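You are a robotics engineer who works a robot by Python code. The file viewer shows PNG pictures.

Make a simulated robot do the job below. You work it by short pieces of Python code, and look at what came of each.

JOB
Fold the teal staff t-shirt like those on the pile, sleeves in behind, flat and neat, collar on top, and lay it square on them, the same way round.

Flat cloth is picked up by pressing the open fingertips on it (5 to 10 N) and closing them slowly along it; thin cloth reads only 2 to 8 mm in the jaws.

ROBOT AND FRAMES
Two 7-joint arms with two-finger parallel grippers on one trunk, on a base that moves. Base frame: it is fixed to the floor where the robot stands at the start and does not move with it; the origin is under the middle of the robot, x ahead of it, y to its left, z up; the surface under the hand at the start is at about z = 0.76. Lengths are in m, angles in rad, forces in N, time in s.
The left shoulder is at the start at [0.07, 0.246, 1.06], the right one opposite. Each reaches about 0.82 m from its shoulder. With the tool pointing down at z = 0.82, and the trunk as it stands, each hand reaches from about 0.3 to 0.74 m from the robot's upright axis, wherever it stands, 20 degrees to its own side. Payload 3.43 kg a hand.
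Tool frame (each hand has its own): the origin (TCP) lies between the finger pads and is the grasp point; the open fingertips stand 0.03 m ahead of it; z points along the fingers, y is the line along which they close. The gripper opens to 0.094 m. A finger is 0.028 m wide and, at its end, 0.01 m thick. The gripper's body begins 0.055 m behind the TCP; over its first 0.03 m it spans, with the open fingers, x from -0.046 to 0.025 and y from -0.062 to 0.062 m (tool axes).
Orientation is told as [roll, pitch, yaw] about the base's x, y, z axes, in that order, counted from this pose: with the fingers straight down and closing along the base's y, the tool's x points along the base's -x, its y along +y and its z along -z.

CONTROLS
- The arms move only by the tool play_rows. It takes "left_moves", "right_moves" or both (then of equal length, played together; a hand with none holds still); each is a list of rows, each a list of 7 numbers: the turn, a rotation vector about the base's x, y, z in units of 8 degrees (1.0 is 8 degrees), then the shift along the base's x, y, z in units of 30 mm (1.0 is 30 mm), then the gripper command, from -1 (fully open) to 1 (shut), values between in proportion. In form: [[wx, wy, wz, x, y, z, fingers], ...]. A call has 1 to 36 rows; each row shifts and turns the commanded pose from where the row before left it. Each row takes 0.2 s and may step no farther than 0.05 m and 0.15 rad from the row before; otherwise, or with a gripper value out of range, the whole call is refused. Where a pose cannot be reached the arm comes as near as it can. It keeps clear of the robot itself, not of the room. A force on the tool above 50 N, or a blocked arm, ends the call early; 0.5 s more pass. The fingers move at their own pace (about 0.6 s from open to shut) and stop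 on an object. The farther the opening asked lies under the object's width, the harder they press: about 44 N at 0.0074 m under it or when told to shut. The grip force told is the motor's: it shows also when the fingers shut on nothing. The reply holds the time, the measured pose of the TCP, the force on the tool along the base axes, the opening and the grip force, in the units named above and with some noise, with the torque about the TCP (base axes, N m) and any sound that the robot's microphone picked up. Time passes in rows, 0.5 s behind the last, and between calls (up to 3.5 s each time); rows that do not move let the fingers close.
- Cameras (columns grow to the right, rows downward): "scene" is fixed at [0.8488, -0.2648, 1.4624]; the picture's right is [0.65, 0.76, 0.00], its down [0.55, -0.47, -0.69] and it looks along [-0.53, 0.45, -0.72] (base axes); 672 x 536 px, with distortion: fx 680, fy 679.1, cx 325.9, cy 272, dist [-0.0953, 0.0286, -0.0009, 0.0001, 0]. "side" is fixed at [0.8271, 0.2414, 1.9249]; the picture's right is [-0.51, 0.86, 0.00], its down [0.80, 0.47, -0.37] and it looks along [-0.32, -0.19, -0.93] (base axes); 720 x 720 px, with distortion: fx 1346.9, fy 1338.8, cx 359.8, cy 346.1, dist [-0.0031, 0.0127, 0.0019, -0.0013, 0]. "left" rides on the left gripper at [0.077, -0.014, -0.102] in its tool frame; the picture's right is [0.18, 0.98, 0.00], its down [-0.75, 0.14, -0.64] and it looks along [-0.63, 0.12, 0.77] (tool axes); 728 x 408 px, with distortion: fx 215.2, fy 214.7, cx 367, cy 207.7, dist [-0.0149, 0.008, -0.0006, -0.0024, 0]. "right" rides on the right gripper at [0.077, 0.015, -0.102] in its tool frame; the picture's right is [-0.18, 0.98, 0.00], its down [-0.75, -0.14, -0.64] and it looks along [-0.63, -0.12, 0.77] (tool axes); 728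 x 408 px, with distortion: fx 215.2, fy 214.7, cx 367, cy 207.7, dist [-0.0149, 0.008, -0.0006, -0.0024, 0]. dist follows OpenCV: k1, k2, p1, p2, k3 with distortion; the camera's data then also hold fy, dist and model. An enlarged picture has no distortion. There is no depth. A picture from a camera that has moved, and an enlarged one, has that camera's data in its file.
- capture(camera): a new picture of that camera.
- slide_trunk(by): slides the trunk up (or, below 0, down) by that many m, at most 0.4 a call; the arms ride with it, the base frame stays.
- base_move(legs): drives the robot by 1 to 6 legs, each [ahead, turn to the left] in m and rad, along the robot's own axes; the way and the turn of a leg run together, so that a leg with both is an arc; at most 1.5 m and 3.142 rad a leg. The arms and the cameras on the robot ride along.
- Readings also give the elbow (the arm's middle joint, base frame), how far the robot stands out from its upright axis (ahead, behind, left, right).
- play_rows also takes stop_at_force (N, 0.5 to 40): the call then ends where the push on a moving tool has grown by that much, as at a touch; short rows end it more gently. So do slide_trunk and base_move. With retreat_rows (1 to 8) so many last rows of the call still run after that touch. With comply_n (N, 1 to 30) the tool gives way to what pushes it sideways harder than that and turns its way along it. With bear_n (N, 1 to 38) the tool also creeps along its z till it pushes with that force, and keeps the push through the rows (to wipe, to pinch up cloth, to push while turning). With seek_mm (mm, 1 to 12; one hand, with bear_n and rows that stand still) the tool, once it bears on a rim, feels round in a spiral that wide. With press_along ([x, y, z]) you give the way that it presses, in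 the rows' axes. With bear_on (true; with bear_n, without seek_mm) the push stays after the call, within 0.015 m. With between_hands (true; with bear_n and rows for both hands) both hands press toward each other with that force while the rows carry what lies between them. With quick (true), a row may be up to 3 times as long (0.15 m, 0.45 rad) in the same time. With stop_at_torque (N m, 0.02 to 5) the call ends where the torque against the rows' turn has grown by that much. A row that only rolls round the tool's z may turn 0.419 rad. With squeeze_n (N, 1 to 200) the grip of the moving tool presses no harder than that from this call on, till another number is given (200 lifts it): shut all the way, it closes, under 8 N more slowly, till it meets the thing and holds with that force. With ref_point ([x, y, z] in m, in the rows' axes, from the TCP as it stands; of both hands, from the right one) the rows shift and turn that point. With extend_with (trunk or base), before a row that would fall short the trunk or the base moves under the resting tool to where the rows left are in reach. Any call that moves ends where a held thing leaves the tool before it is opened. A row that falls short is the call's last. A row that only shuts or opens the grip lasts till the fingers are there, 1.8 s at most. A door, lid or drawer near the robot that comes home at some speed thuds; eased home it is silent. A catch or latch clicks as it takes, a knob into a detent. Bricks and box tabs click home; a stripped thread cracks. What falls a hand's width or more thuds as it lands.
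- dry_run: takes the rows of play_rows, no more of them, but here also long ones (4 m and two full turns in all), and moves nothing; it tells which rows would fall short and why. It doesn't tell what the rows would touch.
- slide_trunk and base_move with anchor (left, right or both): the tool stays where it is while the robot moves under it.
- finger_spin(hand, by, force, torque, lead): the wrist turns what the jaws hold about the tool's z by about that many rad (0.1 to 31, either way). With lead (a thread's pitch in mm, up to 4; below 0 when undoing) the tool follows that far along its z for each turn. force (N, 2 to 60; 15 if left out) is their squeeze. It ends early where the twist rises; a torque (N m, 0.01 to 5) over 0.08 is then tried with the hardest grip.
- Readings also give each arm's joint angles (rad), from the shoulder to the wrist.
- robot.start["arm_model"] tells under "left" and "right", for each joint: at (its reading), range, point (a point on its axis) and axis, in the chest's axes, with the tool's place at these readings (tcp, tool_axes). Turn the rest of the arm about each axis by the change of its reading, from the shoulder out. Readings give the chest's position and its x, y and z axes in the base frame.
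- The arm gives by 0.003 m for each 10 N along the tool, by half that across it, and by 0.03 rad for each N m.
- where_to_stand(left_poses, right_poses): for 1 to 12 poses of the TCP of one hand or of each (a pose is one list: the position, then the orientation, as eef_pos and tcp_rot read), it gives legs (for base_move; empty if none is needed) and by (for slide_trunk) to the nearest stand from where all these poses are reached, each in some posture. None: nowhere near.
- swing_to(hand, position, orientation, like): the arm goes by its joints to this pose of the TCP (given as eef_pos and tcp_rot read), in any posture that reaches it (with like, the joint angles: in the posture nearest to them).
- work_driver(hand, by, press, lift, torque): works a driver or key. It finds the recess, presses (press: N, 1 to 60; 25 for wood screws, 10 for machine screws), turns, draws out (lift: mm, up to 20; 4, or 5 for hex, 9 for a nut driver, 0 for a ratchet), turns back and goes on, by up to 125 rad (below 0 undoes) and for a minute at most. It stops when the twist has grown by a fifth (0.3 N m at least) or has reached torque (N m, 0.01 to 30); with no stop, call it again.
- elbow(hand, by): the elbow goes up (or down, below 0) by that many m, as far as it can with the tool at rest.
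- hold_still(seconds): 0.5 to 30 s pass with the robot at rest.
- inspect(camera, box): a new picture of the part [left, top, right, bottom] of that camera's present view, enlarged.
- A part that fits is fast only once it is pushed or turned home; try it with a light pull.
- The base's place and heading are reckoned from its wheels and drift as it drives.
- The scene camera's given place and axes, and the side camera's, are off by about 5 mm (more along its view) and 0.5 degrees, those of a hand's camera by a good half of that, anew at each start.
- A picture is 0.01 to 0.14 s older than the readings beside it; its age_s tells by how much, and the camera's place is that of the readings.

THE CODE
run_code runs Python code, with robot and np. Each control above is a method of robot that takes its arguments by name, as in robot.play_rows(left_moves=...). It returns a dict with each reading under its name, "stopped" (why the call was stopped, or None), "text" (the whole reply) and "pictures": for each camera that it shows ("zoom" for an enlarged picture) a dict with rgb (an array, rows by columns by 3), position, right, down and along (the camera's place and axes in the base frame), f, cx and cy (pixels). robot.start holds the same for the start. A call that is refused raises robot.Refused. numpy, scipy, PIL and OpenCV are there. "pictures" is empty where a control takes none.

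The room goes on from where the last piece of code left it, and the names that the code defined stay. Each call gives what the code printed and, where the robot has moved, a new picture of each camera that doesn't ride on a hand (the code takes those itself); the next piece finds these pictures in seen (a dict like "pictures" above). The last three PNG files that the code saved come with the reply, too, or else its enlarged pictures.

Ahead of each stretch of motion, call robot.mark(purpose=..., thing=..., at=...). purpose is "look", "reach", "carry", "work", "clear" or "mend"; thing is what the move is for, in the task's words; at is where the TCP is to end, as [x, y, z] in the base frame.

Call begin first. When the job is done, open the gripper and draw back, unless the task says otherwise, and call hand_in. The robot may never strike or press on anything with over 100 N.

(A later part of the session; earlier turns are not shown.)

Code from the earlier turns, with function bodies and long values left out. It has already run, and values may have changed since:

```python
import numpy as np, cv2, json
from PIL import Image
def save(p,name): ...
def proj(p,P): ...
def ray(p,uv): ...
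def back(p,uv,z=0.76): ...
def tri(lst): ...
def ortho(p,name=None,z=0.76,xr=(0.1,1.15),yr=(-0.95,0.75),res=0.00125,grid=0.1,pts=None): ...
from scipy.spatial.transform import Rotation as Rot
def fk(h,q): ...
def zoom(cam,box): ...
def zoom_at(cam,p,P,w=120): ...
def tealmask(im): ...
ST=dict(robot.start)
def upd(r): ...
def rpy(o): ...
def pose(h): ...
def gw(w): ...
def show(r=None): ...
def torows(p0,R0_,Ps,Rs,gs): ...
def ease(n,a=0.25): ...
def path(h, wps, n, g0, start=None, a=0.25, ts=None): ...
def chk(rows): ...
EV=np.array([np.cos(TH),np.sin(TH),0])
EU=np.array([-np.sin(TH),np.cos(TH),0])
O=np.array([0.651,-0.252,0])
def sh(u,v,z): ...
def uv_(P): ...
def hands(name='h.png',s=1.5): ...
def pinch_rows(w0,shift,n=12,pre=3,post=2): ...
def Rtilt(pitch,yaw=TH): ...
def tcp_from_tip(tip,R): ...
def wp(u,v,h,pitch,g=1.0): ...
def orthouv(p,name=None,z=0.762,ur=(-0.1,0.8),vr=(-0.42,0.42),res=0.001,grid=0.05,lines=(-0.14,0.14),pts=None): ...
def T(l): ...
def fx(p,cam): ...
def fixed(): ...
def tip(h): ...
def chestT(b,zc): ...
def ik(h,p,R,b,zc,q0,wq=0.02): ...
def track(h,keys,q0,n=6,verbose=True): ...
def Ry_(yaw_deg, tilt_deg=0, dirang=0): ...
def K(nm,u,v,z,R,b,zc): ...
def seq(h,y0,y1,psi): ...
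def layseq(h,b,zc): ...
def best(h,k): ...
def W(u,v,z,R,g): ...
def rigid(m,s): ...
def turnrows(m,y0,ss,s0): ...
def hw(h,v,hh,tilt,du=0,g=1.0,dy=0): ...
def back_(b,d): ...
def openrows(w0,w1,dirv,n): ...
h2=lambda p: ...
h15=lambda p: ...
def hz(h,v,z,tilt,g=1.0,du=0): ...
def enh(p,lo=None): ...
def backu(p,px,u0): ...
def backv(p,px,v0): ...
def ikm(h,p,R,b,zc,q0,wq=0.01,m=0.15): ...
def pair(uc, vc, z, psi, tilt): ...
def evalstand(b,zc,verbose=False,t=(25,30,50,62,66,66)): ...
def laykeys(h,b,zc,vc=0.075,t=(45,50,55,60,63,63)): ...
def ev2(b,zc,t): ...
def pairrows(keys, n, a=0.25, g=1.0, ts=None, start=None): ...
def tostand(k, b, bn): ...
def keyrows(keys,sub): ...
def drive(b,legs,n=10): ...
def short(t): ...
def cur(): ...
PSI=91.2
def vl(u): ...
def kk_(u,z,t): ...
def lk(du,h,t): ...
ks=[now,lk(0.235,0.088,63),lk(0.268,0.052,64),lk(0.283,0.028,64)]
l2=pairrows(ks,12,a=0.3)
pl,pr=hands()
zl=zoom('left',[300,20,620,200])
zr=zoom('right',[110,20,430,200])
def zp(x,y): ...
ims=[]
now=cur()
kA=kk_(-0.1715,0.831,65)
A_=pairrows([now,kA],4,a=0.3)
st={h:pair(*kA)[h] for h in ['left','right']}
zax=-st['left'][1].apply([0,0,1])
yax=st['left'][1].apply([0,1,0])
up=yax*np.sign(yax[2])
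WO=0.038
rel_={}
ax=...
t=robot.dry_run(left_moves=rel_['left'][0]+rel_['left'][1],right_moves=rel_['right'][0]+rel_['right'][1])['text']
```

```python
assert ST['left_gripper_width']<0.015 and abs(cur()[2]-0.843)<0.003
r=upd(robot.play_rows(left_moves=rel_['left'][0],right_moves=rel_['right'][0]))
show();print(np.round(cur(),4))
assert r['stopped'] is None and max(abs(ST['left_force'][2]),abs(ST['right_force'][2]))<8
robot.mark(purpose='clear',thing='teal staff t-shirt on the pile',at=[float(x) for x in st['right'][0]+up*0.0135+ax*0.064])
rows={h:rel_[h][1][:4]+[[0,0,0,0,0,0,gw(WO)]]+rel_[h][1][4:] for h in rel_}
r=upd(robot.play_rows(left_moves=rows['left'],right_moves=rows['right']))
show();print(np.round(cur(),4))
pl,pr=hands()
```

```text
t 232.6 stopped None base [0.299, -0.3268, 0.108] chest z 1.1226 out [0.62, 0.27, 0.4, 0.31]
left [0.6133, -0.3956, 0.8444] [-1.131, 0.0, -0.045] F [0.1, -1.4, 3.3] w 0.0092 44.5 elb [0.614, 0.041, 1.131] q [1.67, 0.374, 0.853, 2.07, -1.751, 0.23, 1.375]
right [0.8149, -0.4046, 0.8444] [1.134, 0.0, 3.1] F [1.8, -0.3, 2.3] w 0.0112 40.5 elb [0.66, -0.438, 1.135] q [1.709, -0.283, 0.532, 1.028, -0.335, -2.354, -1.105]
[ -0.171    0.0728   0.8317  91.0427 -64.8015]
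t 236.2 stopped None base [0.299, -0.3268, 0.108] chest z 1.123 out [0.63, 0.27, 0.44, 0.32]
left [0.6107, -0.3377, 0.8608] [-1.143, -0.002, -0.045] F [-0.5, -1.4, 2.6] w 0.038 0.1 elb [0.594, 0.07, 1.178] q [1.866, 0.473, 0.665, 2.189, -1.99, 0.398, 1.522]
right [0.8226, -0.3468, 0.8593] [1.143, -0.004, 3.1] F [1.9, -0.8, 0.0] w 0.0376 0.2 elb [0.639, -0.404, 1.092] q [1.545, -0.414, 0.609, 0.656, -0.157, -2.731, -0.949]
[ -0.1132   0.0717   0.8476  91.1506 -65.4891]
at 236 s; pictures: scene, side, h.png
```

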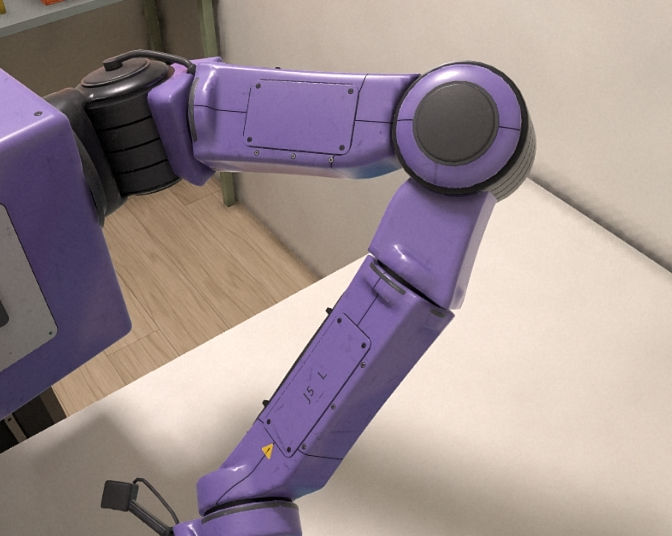

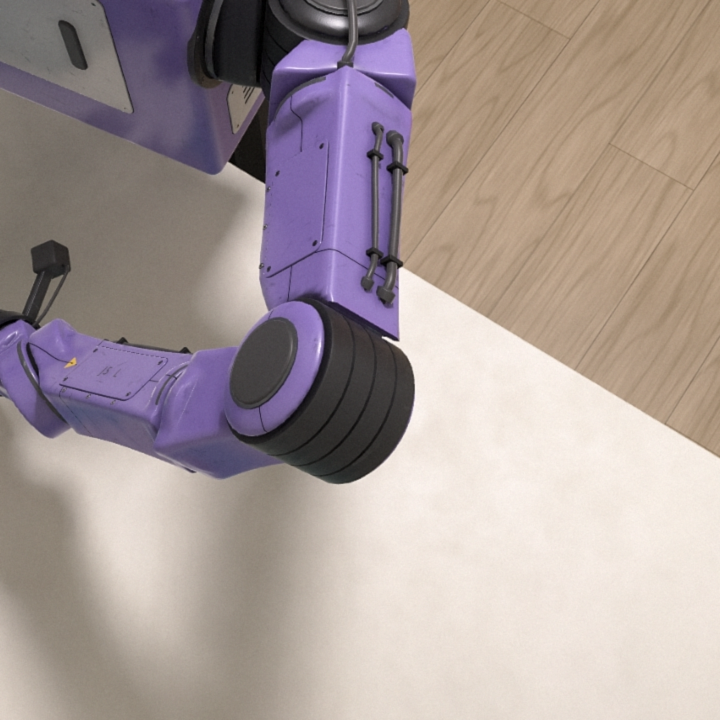

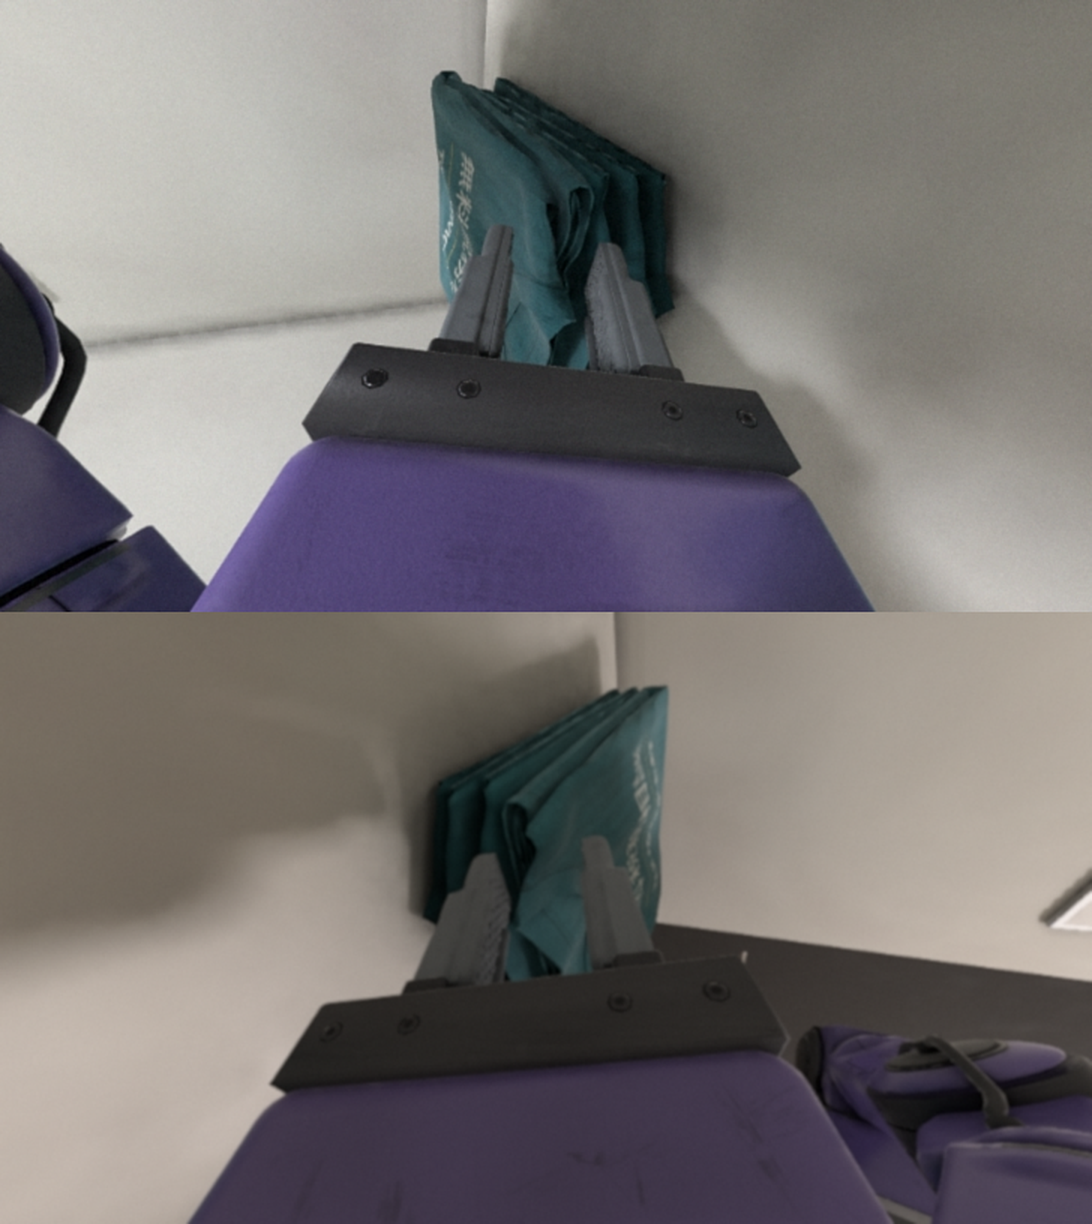

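```python
def HK(h,u,v,z,t,g):
    R=Ry_((0 if h=='left' else 180)+PSI-90,t,PSI-180);return W(u,v,z,R,g)
up_={'left':path('left',[HK('left',-0.112,-0.045,0.905,55,gw(WO)),HK('left',-0.17,-0.07,1.02,28,-1)],12,gw(WO),a=0.3),
     'right':path('right',[HK('right',-0.122,0.185,0.905,53,gw(WO)),HK('right',-0.20,0.185,1.02,22,-1)],12,gw(WO),a=0.3)}
print(chk(up_['left']),chk(up_['right']))
t=robot.dry_run(left_moves=up_['left'],right_moves=up_['right'])['text'];print(t)
if 'every row' in t:
    robot.mark(purpose='clear',thing='teal staff t-shirt on the pile',at=[float(x) for x in HK('right',-0.20,0.185,1.02,22,-1)[0]])
    r=upd(robot.play_rows(left_moves=up_['left'],right_moves=up_['right']))
    show()
    pl,pr=hands()
    A=orthouv(pl,None,0.83,(-0.56,-0.02),(-0.14,0.30),0.0006,0.05,lines=());B=orthouv(pr,None,0.83,(-0.56,-0.02),(-0.14,0.30),0.0006,0.05,lines=())
    Image.fromarray(np.hstack([A,B])).point(lambda x:int(255*(x/255)**0.8)).save('o.png')
```

```text
(np.float64(0.026), np.float64(0.08)) (np.float64(0.026), np.float64(0.091))
left hand would fall short: row 10, 11, 12 (row 10: joint 1, 7 at its end (1 is at the shoulder); short by 0.018 m and 0.052 rad; the last pose is in reach with the trunk moved by -0.15 m; with extend_with the robot looks for a place from which the rows are in reach)
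at 236 s; pictures: scene, side
```

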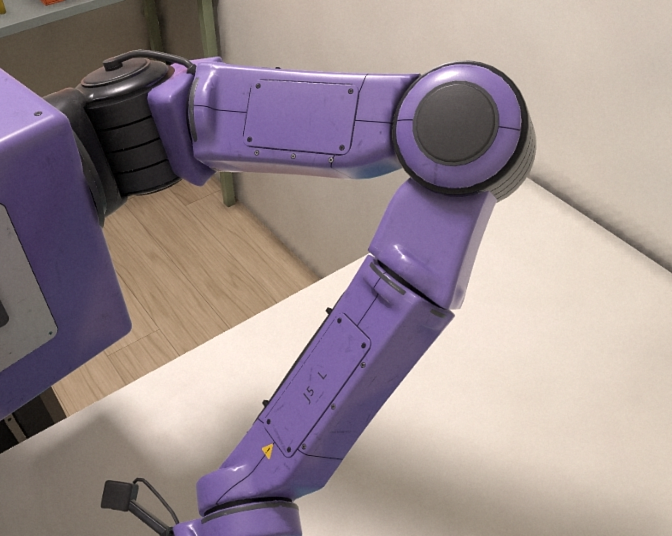

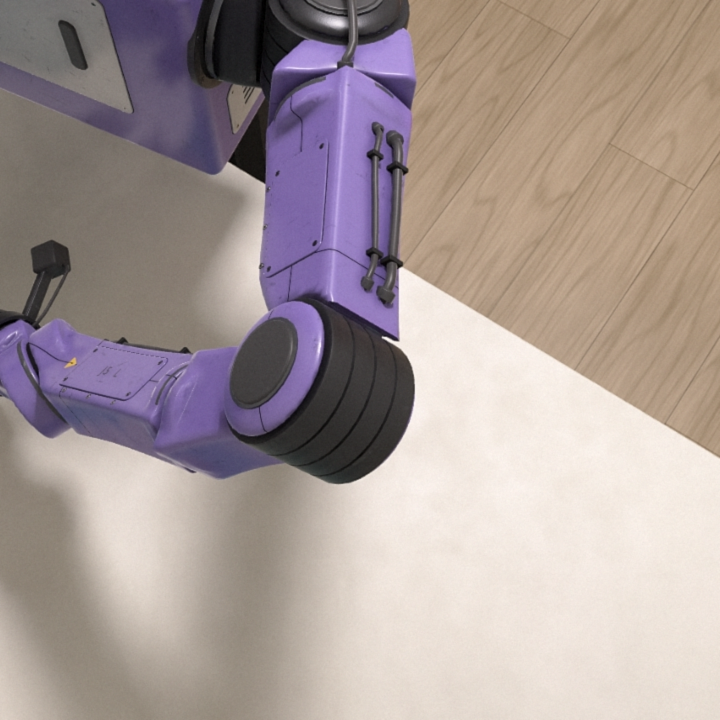

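```python
for (ul,vl_,zl_,tl) in [(-0.15,-0.04,1.0,42),(-0.15,-0.035,1.0,50),(-0.14,-0.035,0.99,58),(-0.14,-0.035,0.98,64)]:
    up_={'left':path('left',[HK('left',-0.112,-0.04,0.905,(65+tl)/2+4,gw(WO)),HK('left',ul,vl_,zl_,tl,-1)],12,gw(WO),a=0.3),
         'right':path('right',[HK('right',-0.122,0.185,0.905,53,gw(WO)),HK('right',-0.21,0.19,1.04,22,-1)],12,gw(WO),a=0.3)}
    t=robot.dry_run(left_moves=up_['left'],right_moves=up_['right'])['text'];print(tl,short(t),chk(up_['left']),chk(up_['right']))
    if 'every row' in t: break
if 'every row' in t:
    robot.mark(purpose='clear',thing='teal staff t-shirt on the pile',at=[float(x) for x in HK('right',-0.21,0.19,1.04,22,-1)[0]])
    r=upd(robot.play_rows(left_moves=up_['left'],right_moves=up_['right']))
    show()
    pl,pr=hands()
    A=orthouv(pl,None,0.83,(-0.56,-0.02),(-0.14,0.30),0.0006,0.05,lines=());B=orthouv(pr,None,0.83,(-0.56,-0.02),(-0.14,0.30),0.0006,0.05,lines=())
    Image.fromarray(np.hstack([A,B])).point(lambda x:int(255*(x/255)**0.8)).save('o.png')
```

```text
42 OK (np.float64(0.021), np.float64(0.05)) (np.float64(0.029), np.float64(0.092))
t 239.1 stopped None base [0.299, -0.3268, 0.108] chest z 1.1227 out [0.62, 0.27, 0.31, 0.45]
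left [0.6023, -0.3797, 1.0228] [-0.73, 0.0, -0.037] F [-0.1, -0.4, 1.4] w 0.0928 0.2 elb [0.426, -0.098, 1.401] q [2.95, -0.051, 0.726, 2.267, -2.178, 0.66, 2.583]
right [0.828, -0.4631, 1.0679] [0.379, -0.002, 3.096] F [0.9, -0.2, -0.1] w 0.0928 0.1 elb [0.637, -0.667, 1.249] q [2.117, 0.557, 1.208, 1.585, -0.421, -2.351, -1.208]
at 239 s; pictures: scene, side, h.png, o.png
```

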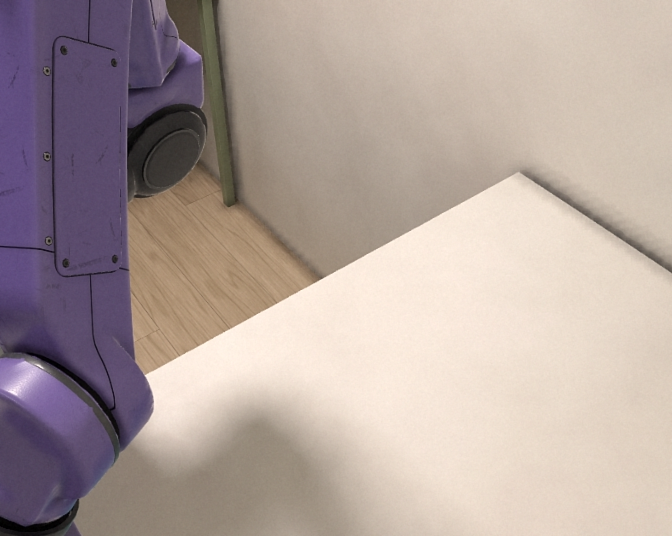

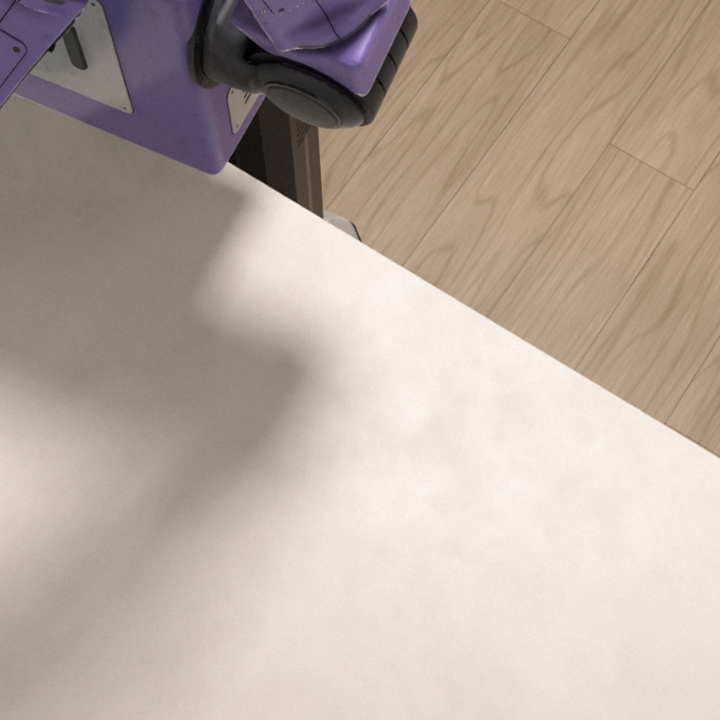

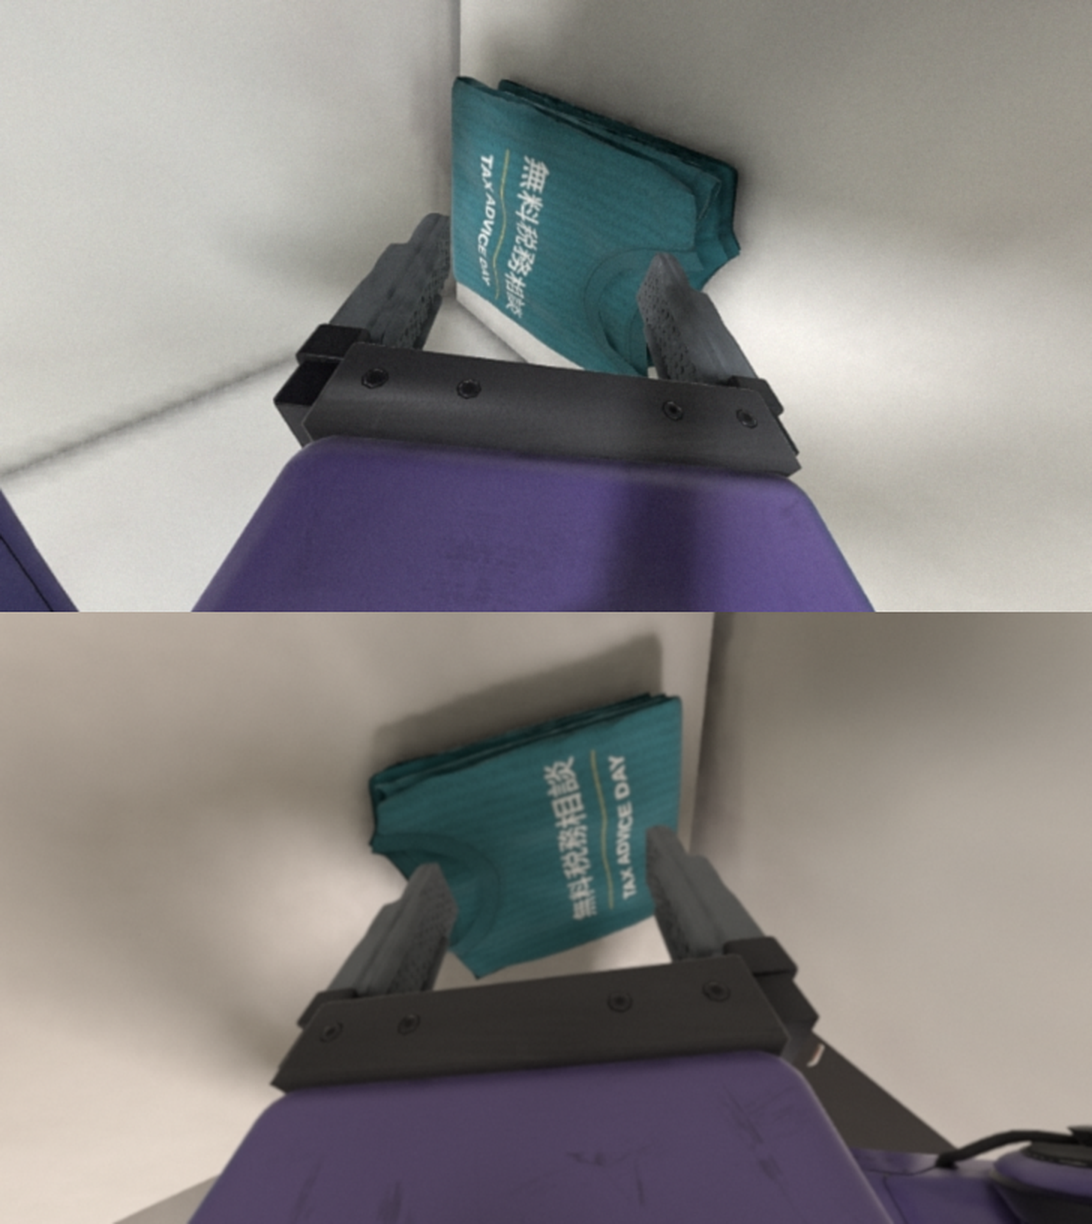

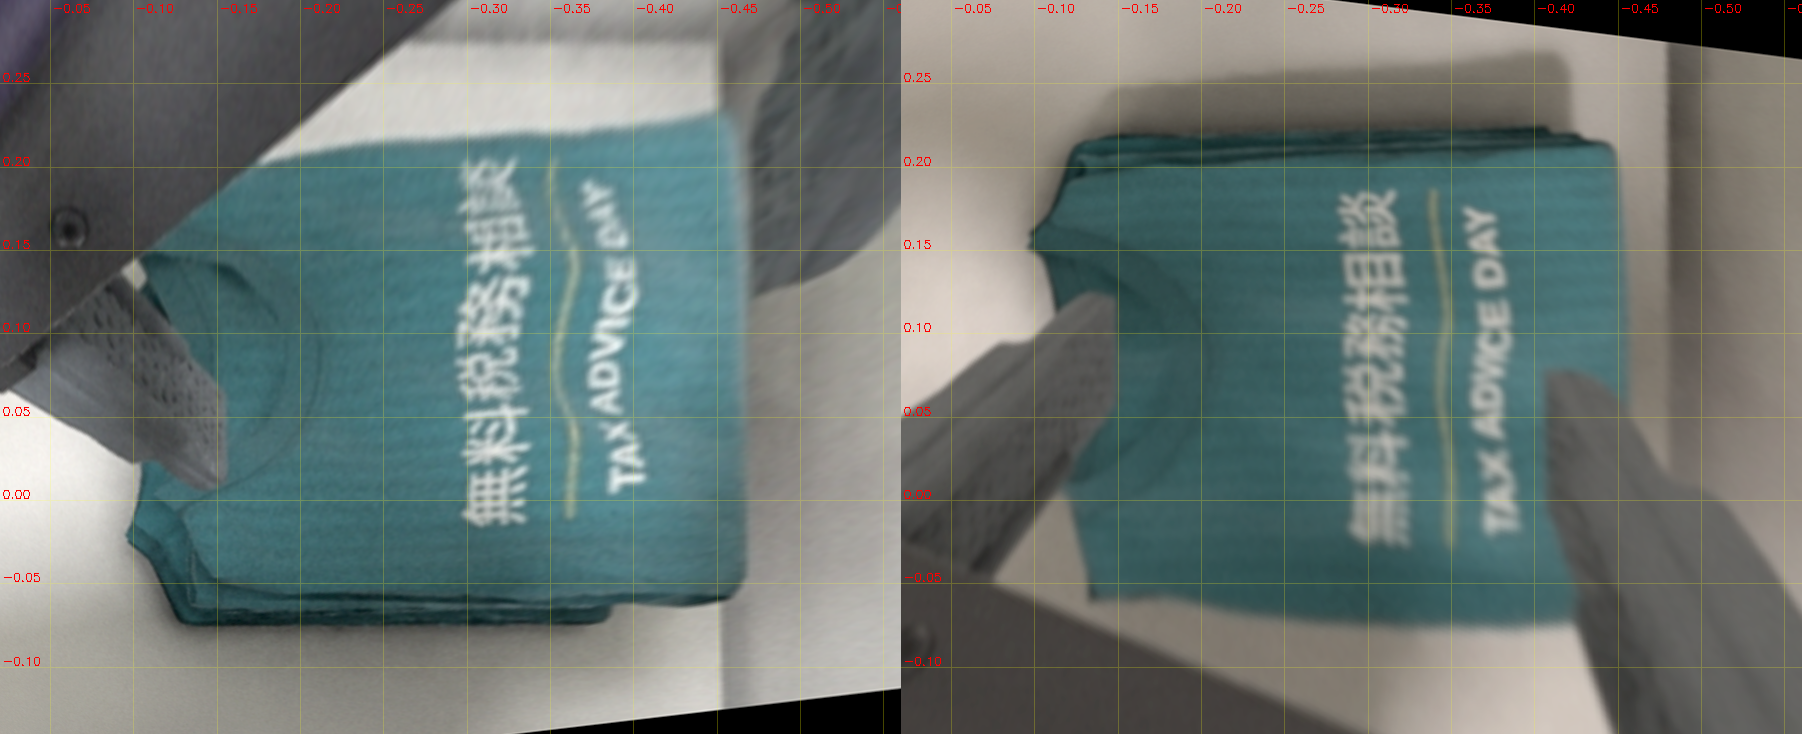

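```python
zl=zoom('left',[200,35,590,254]);zr=zoom('right',[160,35,550,254])
Image.fromarray(np.vstack([zl['rgb'],zr['rgb']])).resize((1456,1636),Image.LANCZOS).point(lambda x:int(255*(x/255)**0.75)).save('z.png')
z1=zoom('left',[380,85,520,200]);z2=zoom('right',[225,85,345,200])
print(z1['rgb'].shape,z2['rgb'].shape)
Image.fromarray(np.vstack([cv2.resize(z1['rgb'],(728,int(728*z1['rgb'].shape[0]/z1['rgb'].shape[1]))),cv2.resize(z2['rgb'],(728,int(728*z2['rgb'].shape[0]/z2['rgb'].shape[1])))])).point(lambda x:int(255*(x/255)**0.7)).save('z2.png')
A=orthouv(zl,None,0.83,(-0.52,-0.06),(-0.1,0.26),0.0005,0.05,lines=());B=orthouv(zr,None,0.83,(-0.52,-0.06),(-0.1,0.26),0.0005,0.05,lines=())
Image.fromarray(np.hstack([A,B])).point(lambda x:int(255*(x/255)**0.8)).save('o.png')
print(uv_(zl['position']),zl['position'][2],uv_(zr['position']),zr['position'][2])
```

```text
(409, 728, 3) (409, 728, 3)
(-0.0758, -0.1186) 1.1075 (-0.1726, 0.2668) 1.168
at 239 s; pictures: z.png, z2.png, o.png
```

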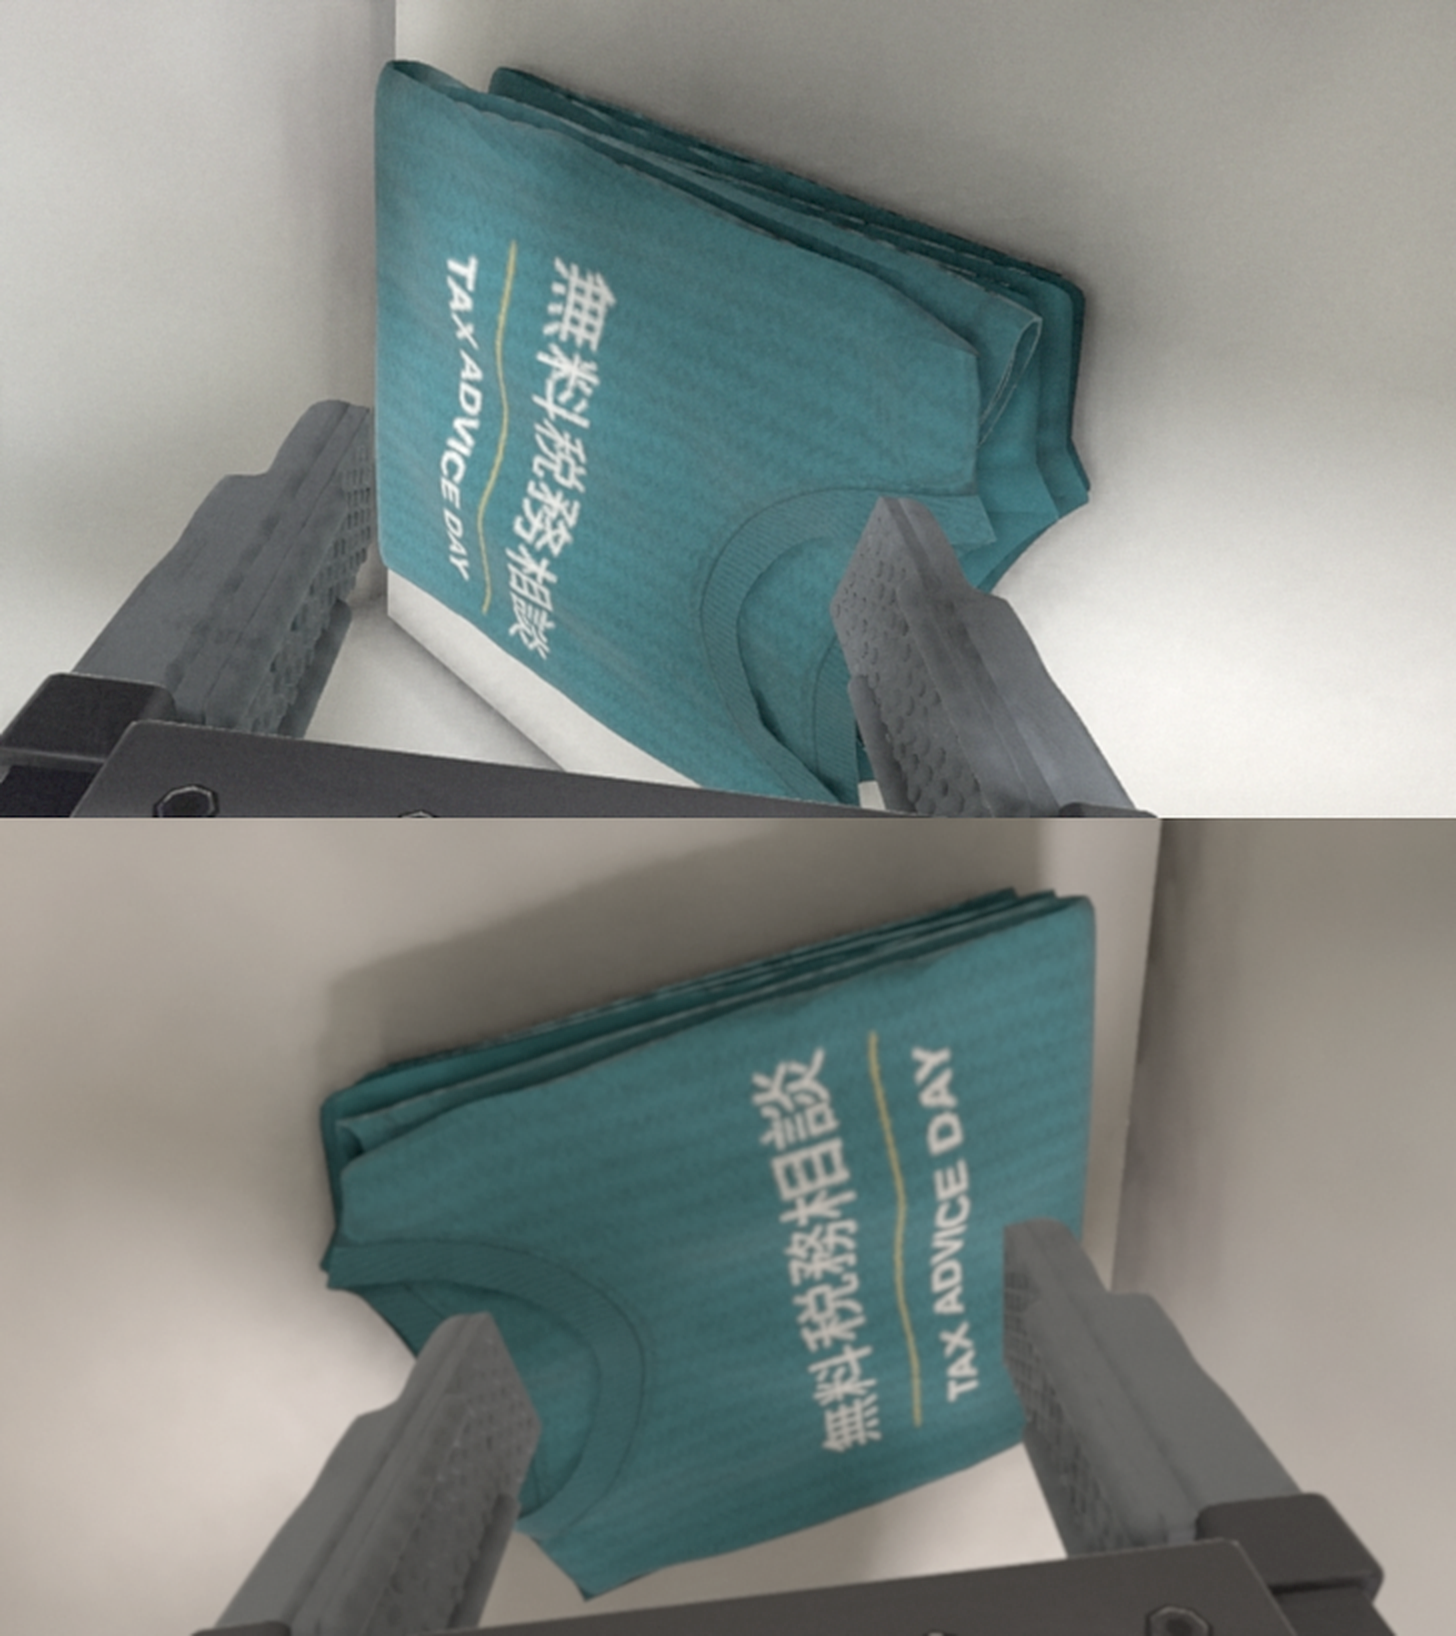

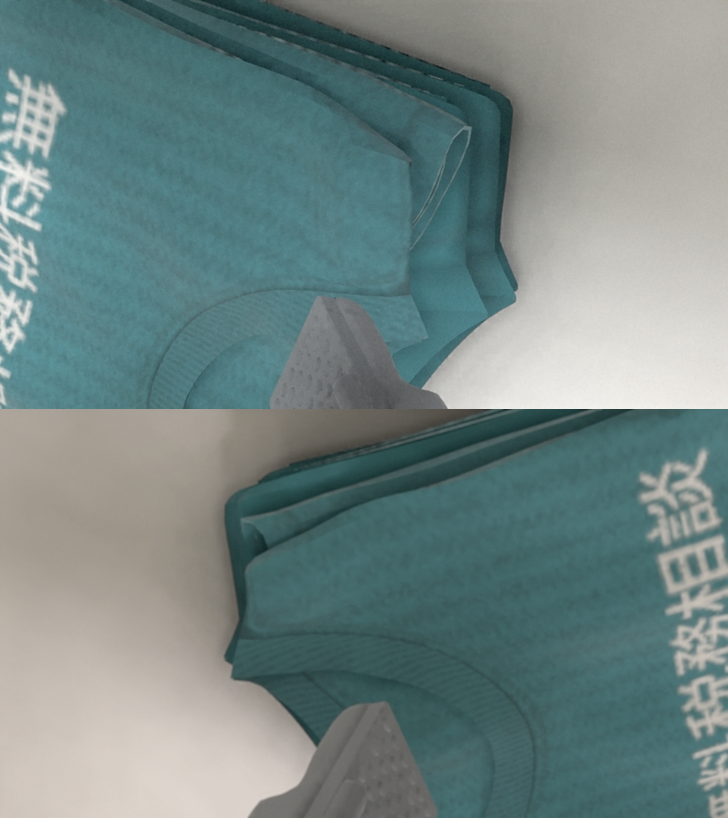

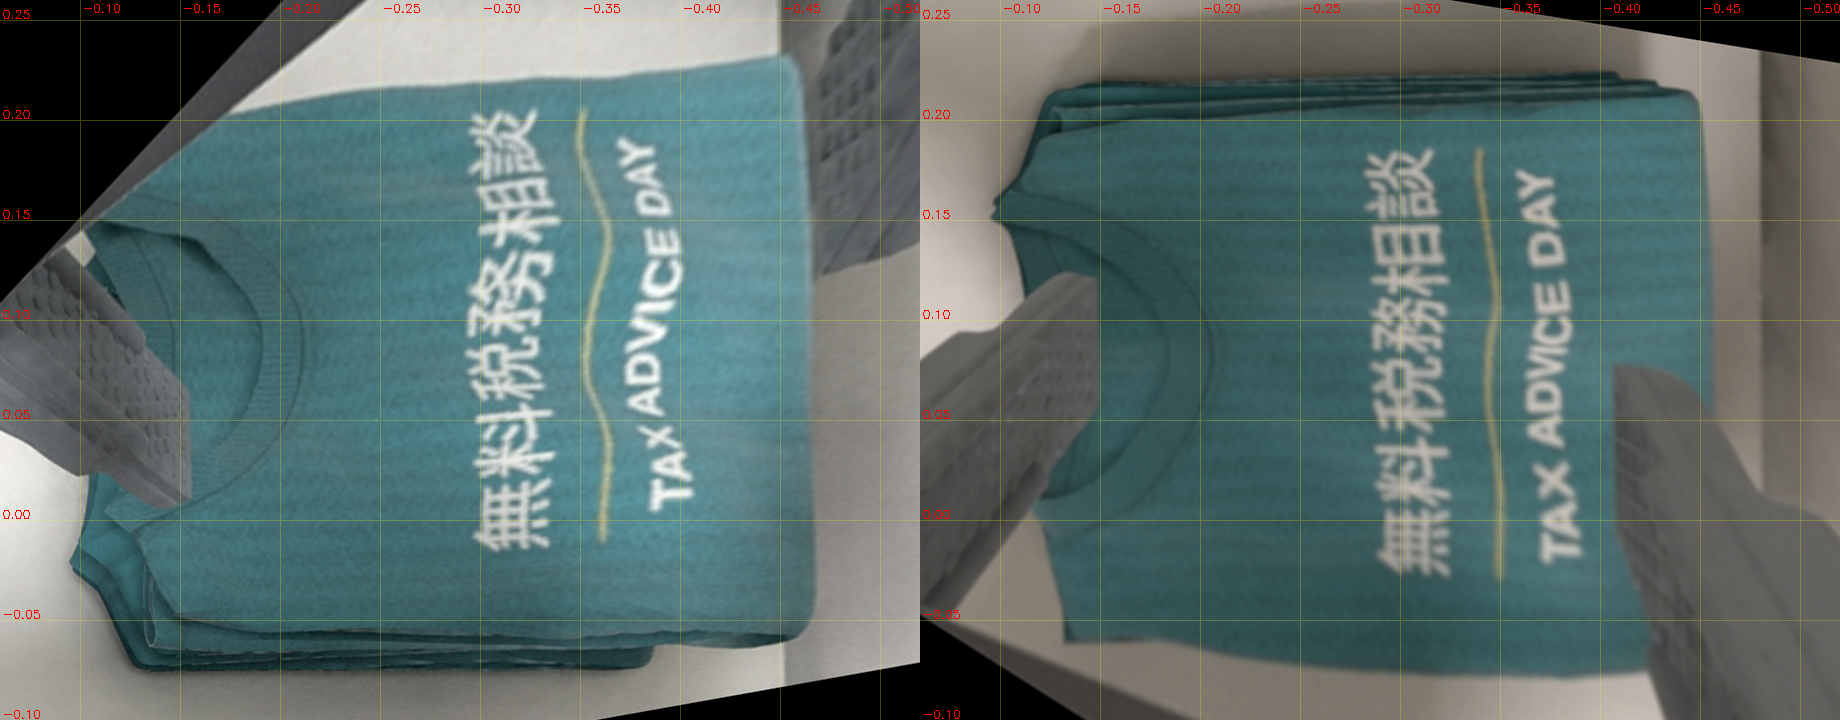

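```python
for nm,a_,b_ in [('line near end',(514,242),(918,1424)),('line far end',(485,612),(873,1033)),('T of TAX',(450,262),(975,1390)),('shoulder near',(976,355),(595,1588)),('hem corner near',(1040,318),(586,1599)),('collar front',(701,610),(649,1362)),('far fold corner',(383,560),(1090,903))]:
    X,e=tri([(zl,zp(*a_)),(zr,zp(*b_))]);print(nm.ljust(16),uv_(X),round(X[2],3),np.round(e,4))
print('near fold corner',uv_(back(zl,zp(385,66),0.835)))
print('hands',np.round(tip('left'),3),np.round(tip('right'),3),ST['left_gripper_width'],ST['right_gripper_width'])
```

```text
line near end    (-0.3431, -0.0165) 0.845 [0.0012 0.0012]
line far end     (-0.3349, 0.1882) 0.843 [0.0012 0.0012]
T of TAX         (-0.3732, 0.0009) 0.855 [0.0003 0.0003]
shoulder near    (-0.1428, -0.0481) 0.838 [0.0019 0.0019]
hem corner near  (-0.1339, -0.0624) 0.829 [0.001 0.001]
collar front     (-0.2019, 0.0858) 0.853 [0.0037 0.0037]
far fold corner  (-0.4365, 0.2135) 0.843 [0.0001 0.0001]
near fold corner (-0.4519, -0.0577)
hands [ 0.602 -0.4    1.   ] [ 0.827 -0.474  1.04 ] 0.0928 0.0928
at 239 s; pictures: none, as the robot has not moved
```

```python
from scipy.ndimage import gaussian_filter as gf
def avgzoom(cam,box,n=4):
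    ps=[zoom(cam,box) for _ in range(n)];p=dict(ps[0]);p['rgb']=np.mean([q['rgb'].astype(float) for q in ps],0);return p
aL=avgzoom('left',[230,40,560,265]);aR=avgzoom('right',[190,40,520,255])
us=np.arange(-0.09,-0.47,-0.001);vs=np.arange(0.23,-0.08,-0.001);V,U=np.meshgrid(vs,us,indexing='ij')
def samp(p,z,du=0):
    P=O+(U[...,None]+du)*EU+V[...,None]*EV+np.array([0,0,z]);uv=proj(p,P).astype(np.float32)
    g=np.log(cv2.remap(p['rgb'].mean(2).astype(np.float32),uv[...,0],uv[...,1],cv2.INTER_CUBIC).clip(5,255));return gf(g,1.2)-gf(g,5)
zs=np.arange(0.815,0.875,0.002);C=[]
for z in zs:
    a=samp(aL,z);c=[]
    for du in (-0.002,0,0.002):
        b=samp(aR,z,du);c.append(gf(a*b,9)/np.sqrt(gf(a*a,9)*gf(b*b,9)+1e-12))
    C.append(np.max(c,0))
C=np.array(C);Z=zs[C.argmax(0)];Q=C.max(0)
print('     u:',' '.join('%6.2f'%u for u in us[30::30]))
for i in range(30,len(vs)-10,25): print('v %5.2f'%vs[i],' '.join(('%6.3f'%Z[i,j] if Q[i,j]>0.55 else '     -') for j in range(30,len(us),30)))
Image.fromarray(np.vstack([aL['rgb'],aR['rgb']]).astype(np.uint8)).save('z.png')
```

```text
u:  -0.12  -0.15  -0.18  -0.21  -0.24  -0.27  -0.30  -0.33  -0.36  -0.39  -0.42  -0.45
v  0.20      -      -      -      -      -      -      -      -  0.871      -      -      -
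v  0.17      -      -      -      -      -      -      -  0.847  0.841  0.841  0.833  0.835
v  0.15      -  0.821      -      -      -      -      -  0.853      -  0.851  0.833  0.835
v  0.12      -  0.837  0.835      -      -      -      -      -      -      -      -      -
v  0.10      -      -  0.837      -      -      -      -  0.855      -      -      -      -
v  0.07      -      -      -      -      -      -      -  0.849  0.841  0.841      -      -
v  0.05      -      -      -      -      -      -      -  0.845  0.841  0.843      -  0.861
v  0.02      -      -      -  0.825  0.823      -      -  0.855      -      -      -      -
v -0.00      -      -  0.837  0.855  0.827  0.839      -  0.855  0.851  0.851  0.861      -
v -0.03      -      -      -      -  0.837      -  0.839  0.841      -      -      -      -
v -0.05      -      -  0.817  0.815      -      -      -      -      -  0.843      -      -
at 239 s; pictures: z.png
```

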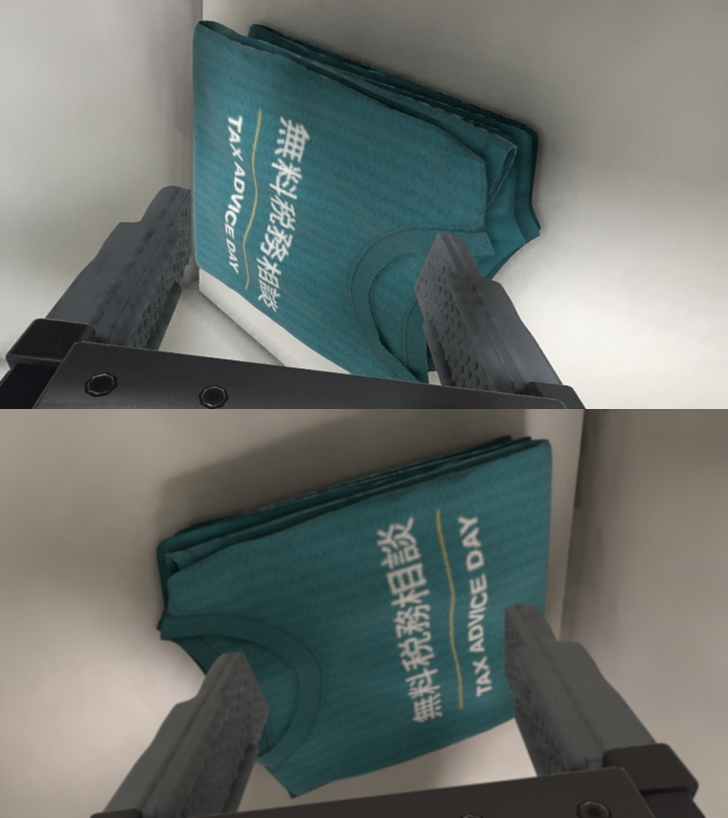

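Request:
hand_in()

```text
Handed in.
```

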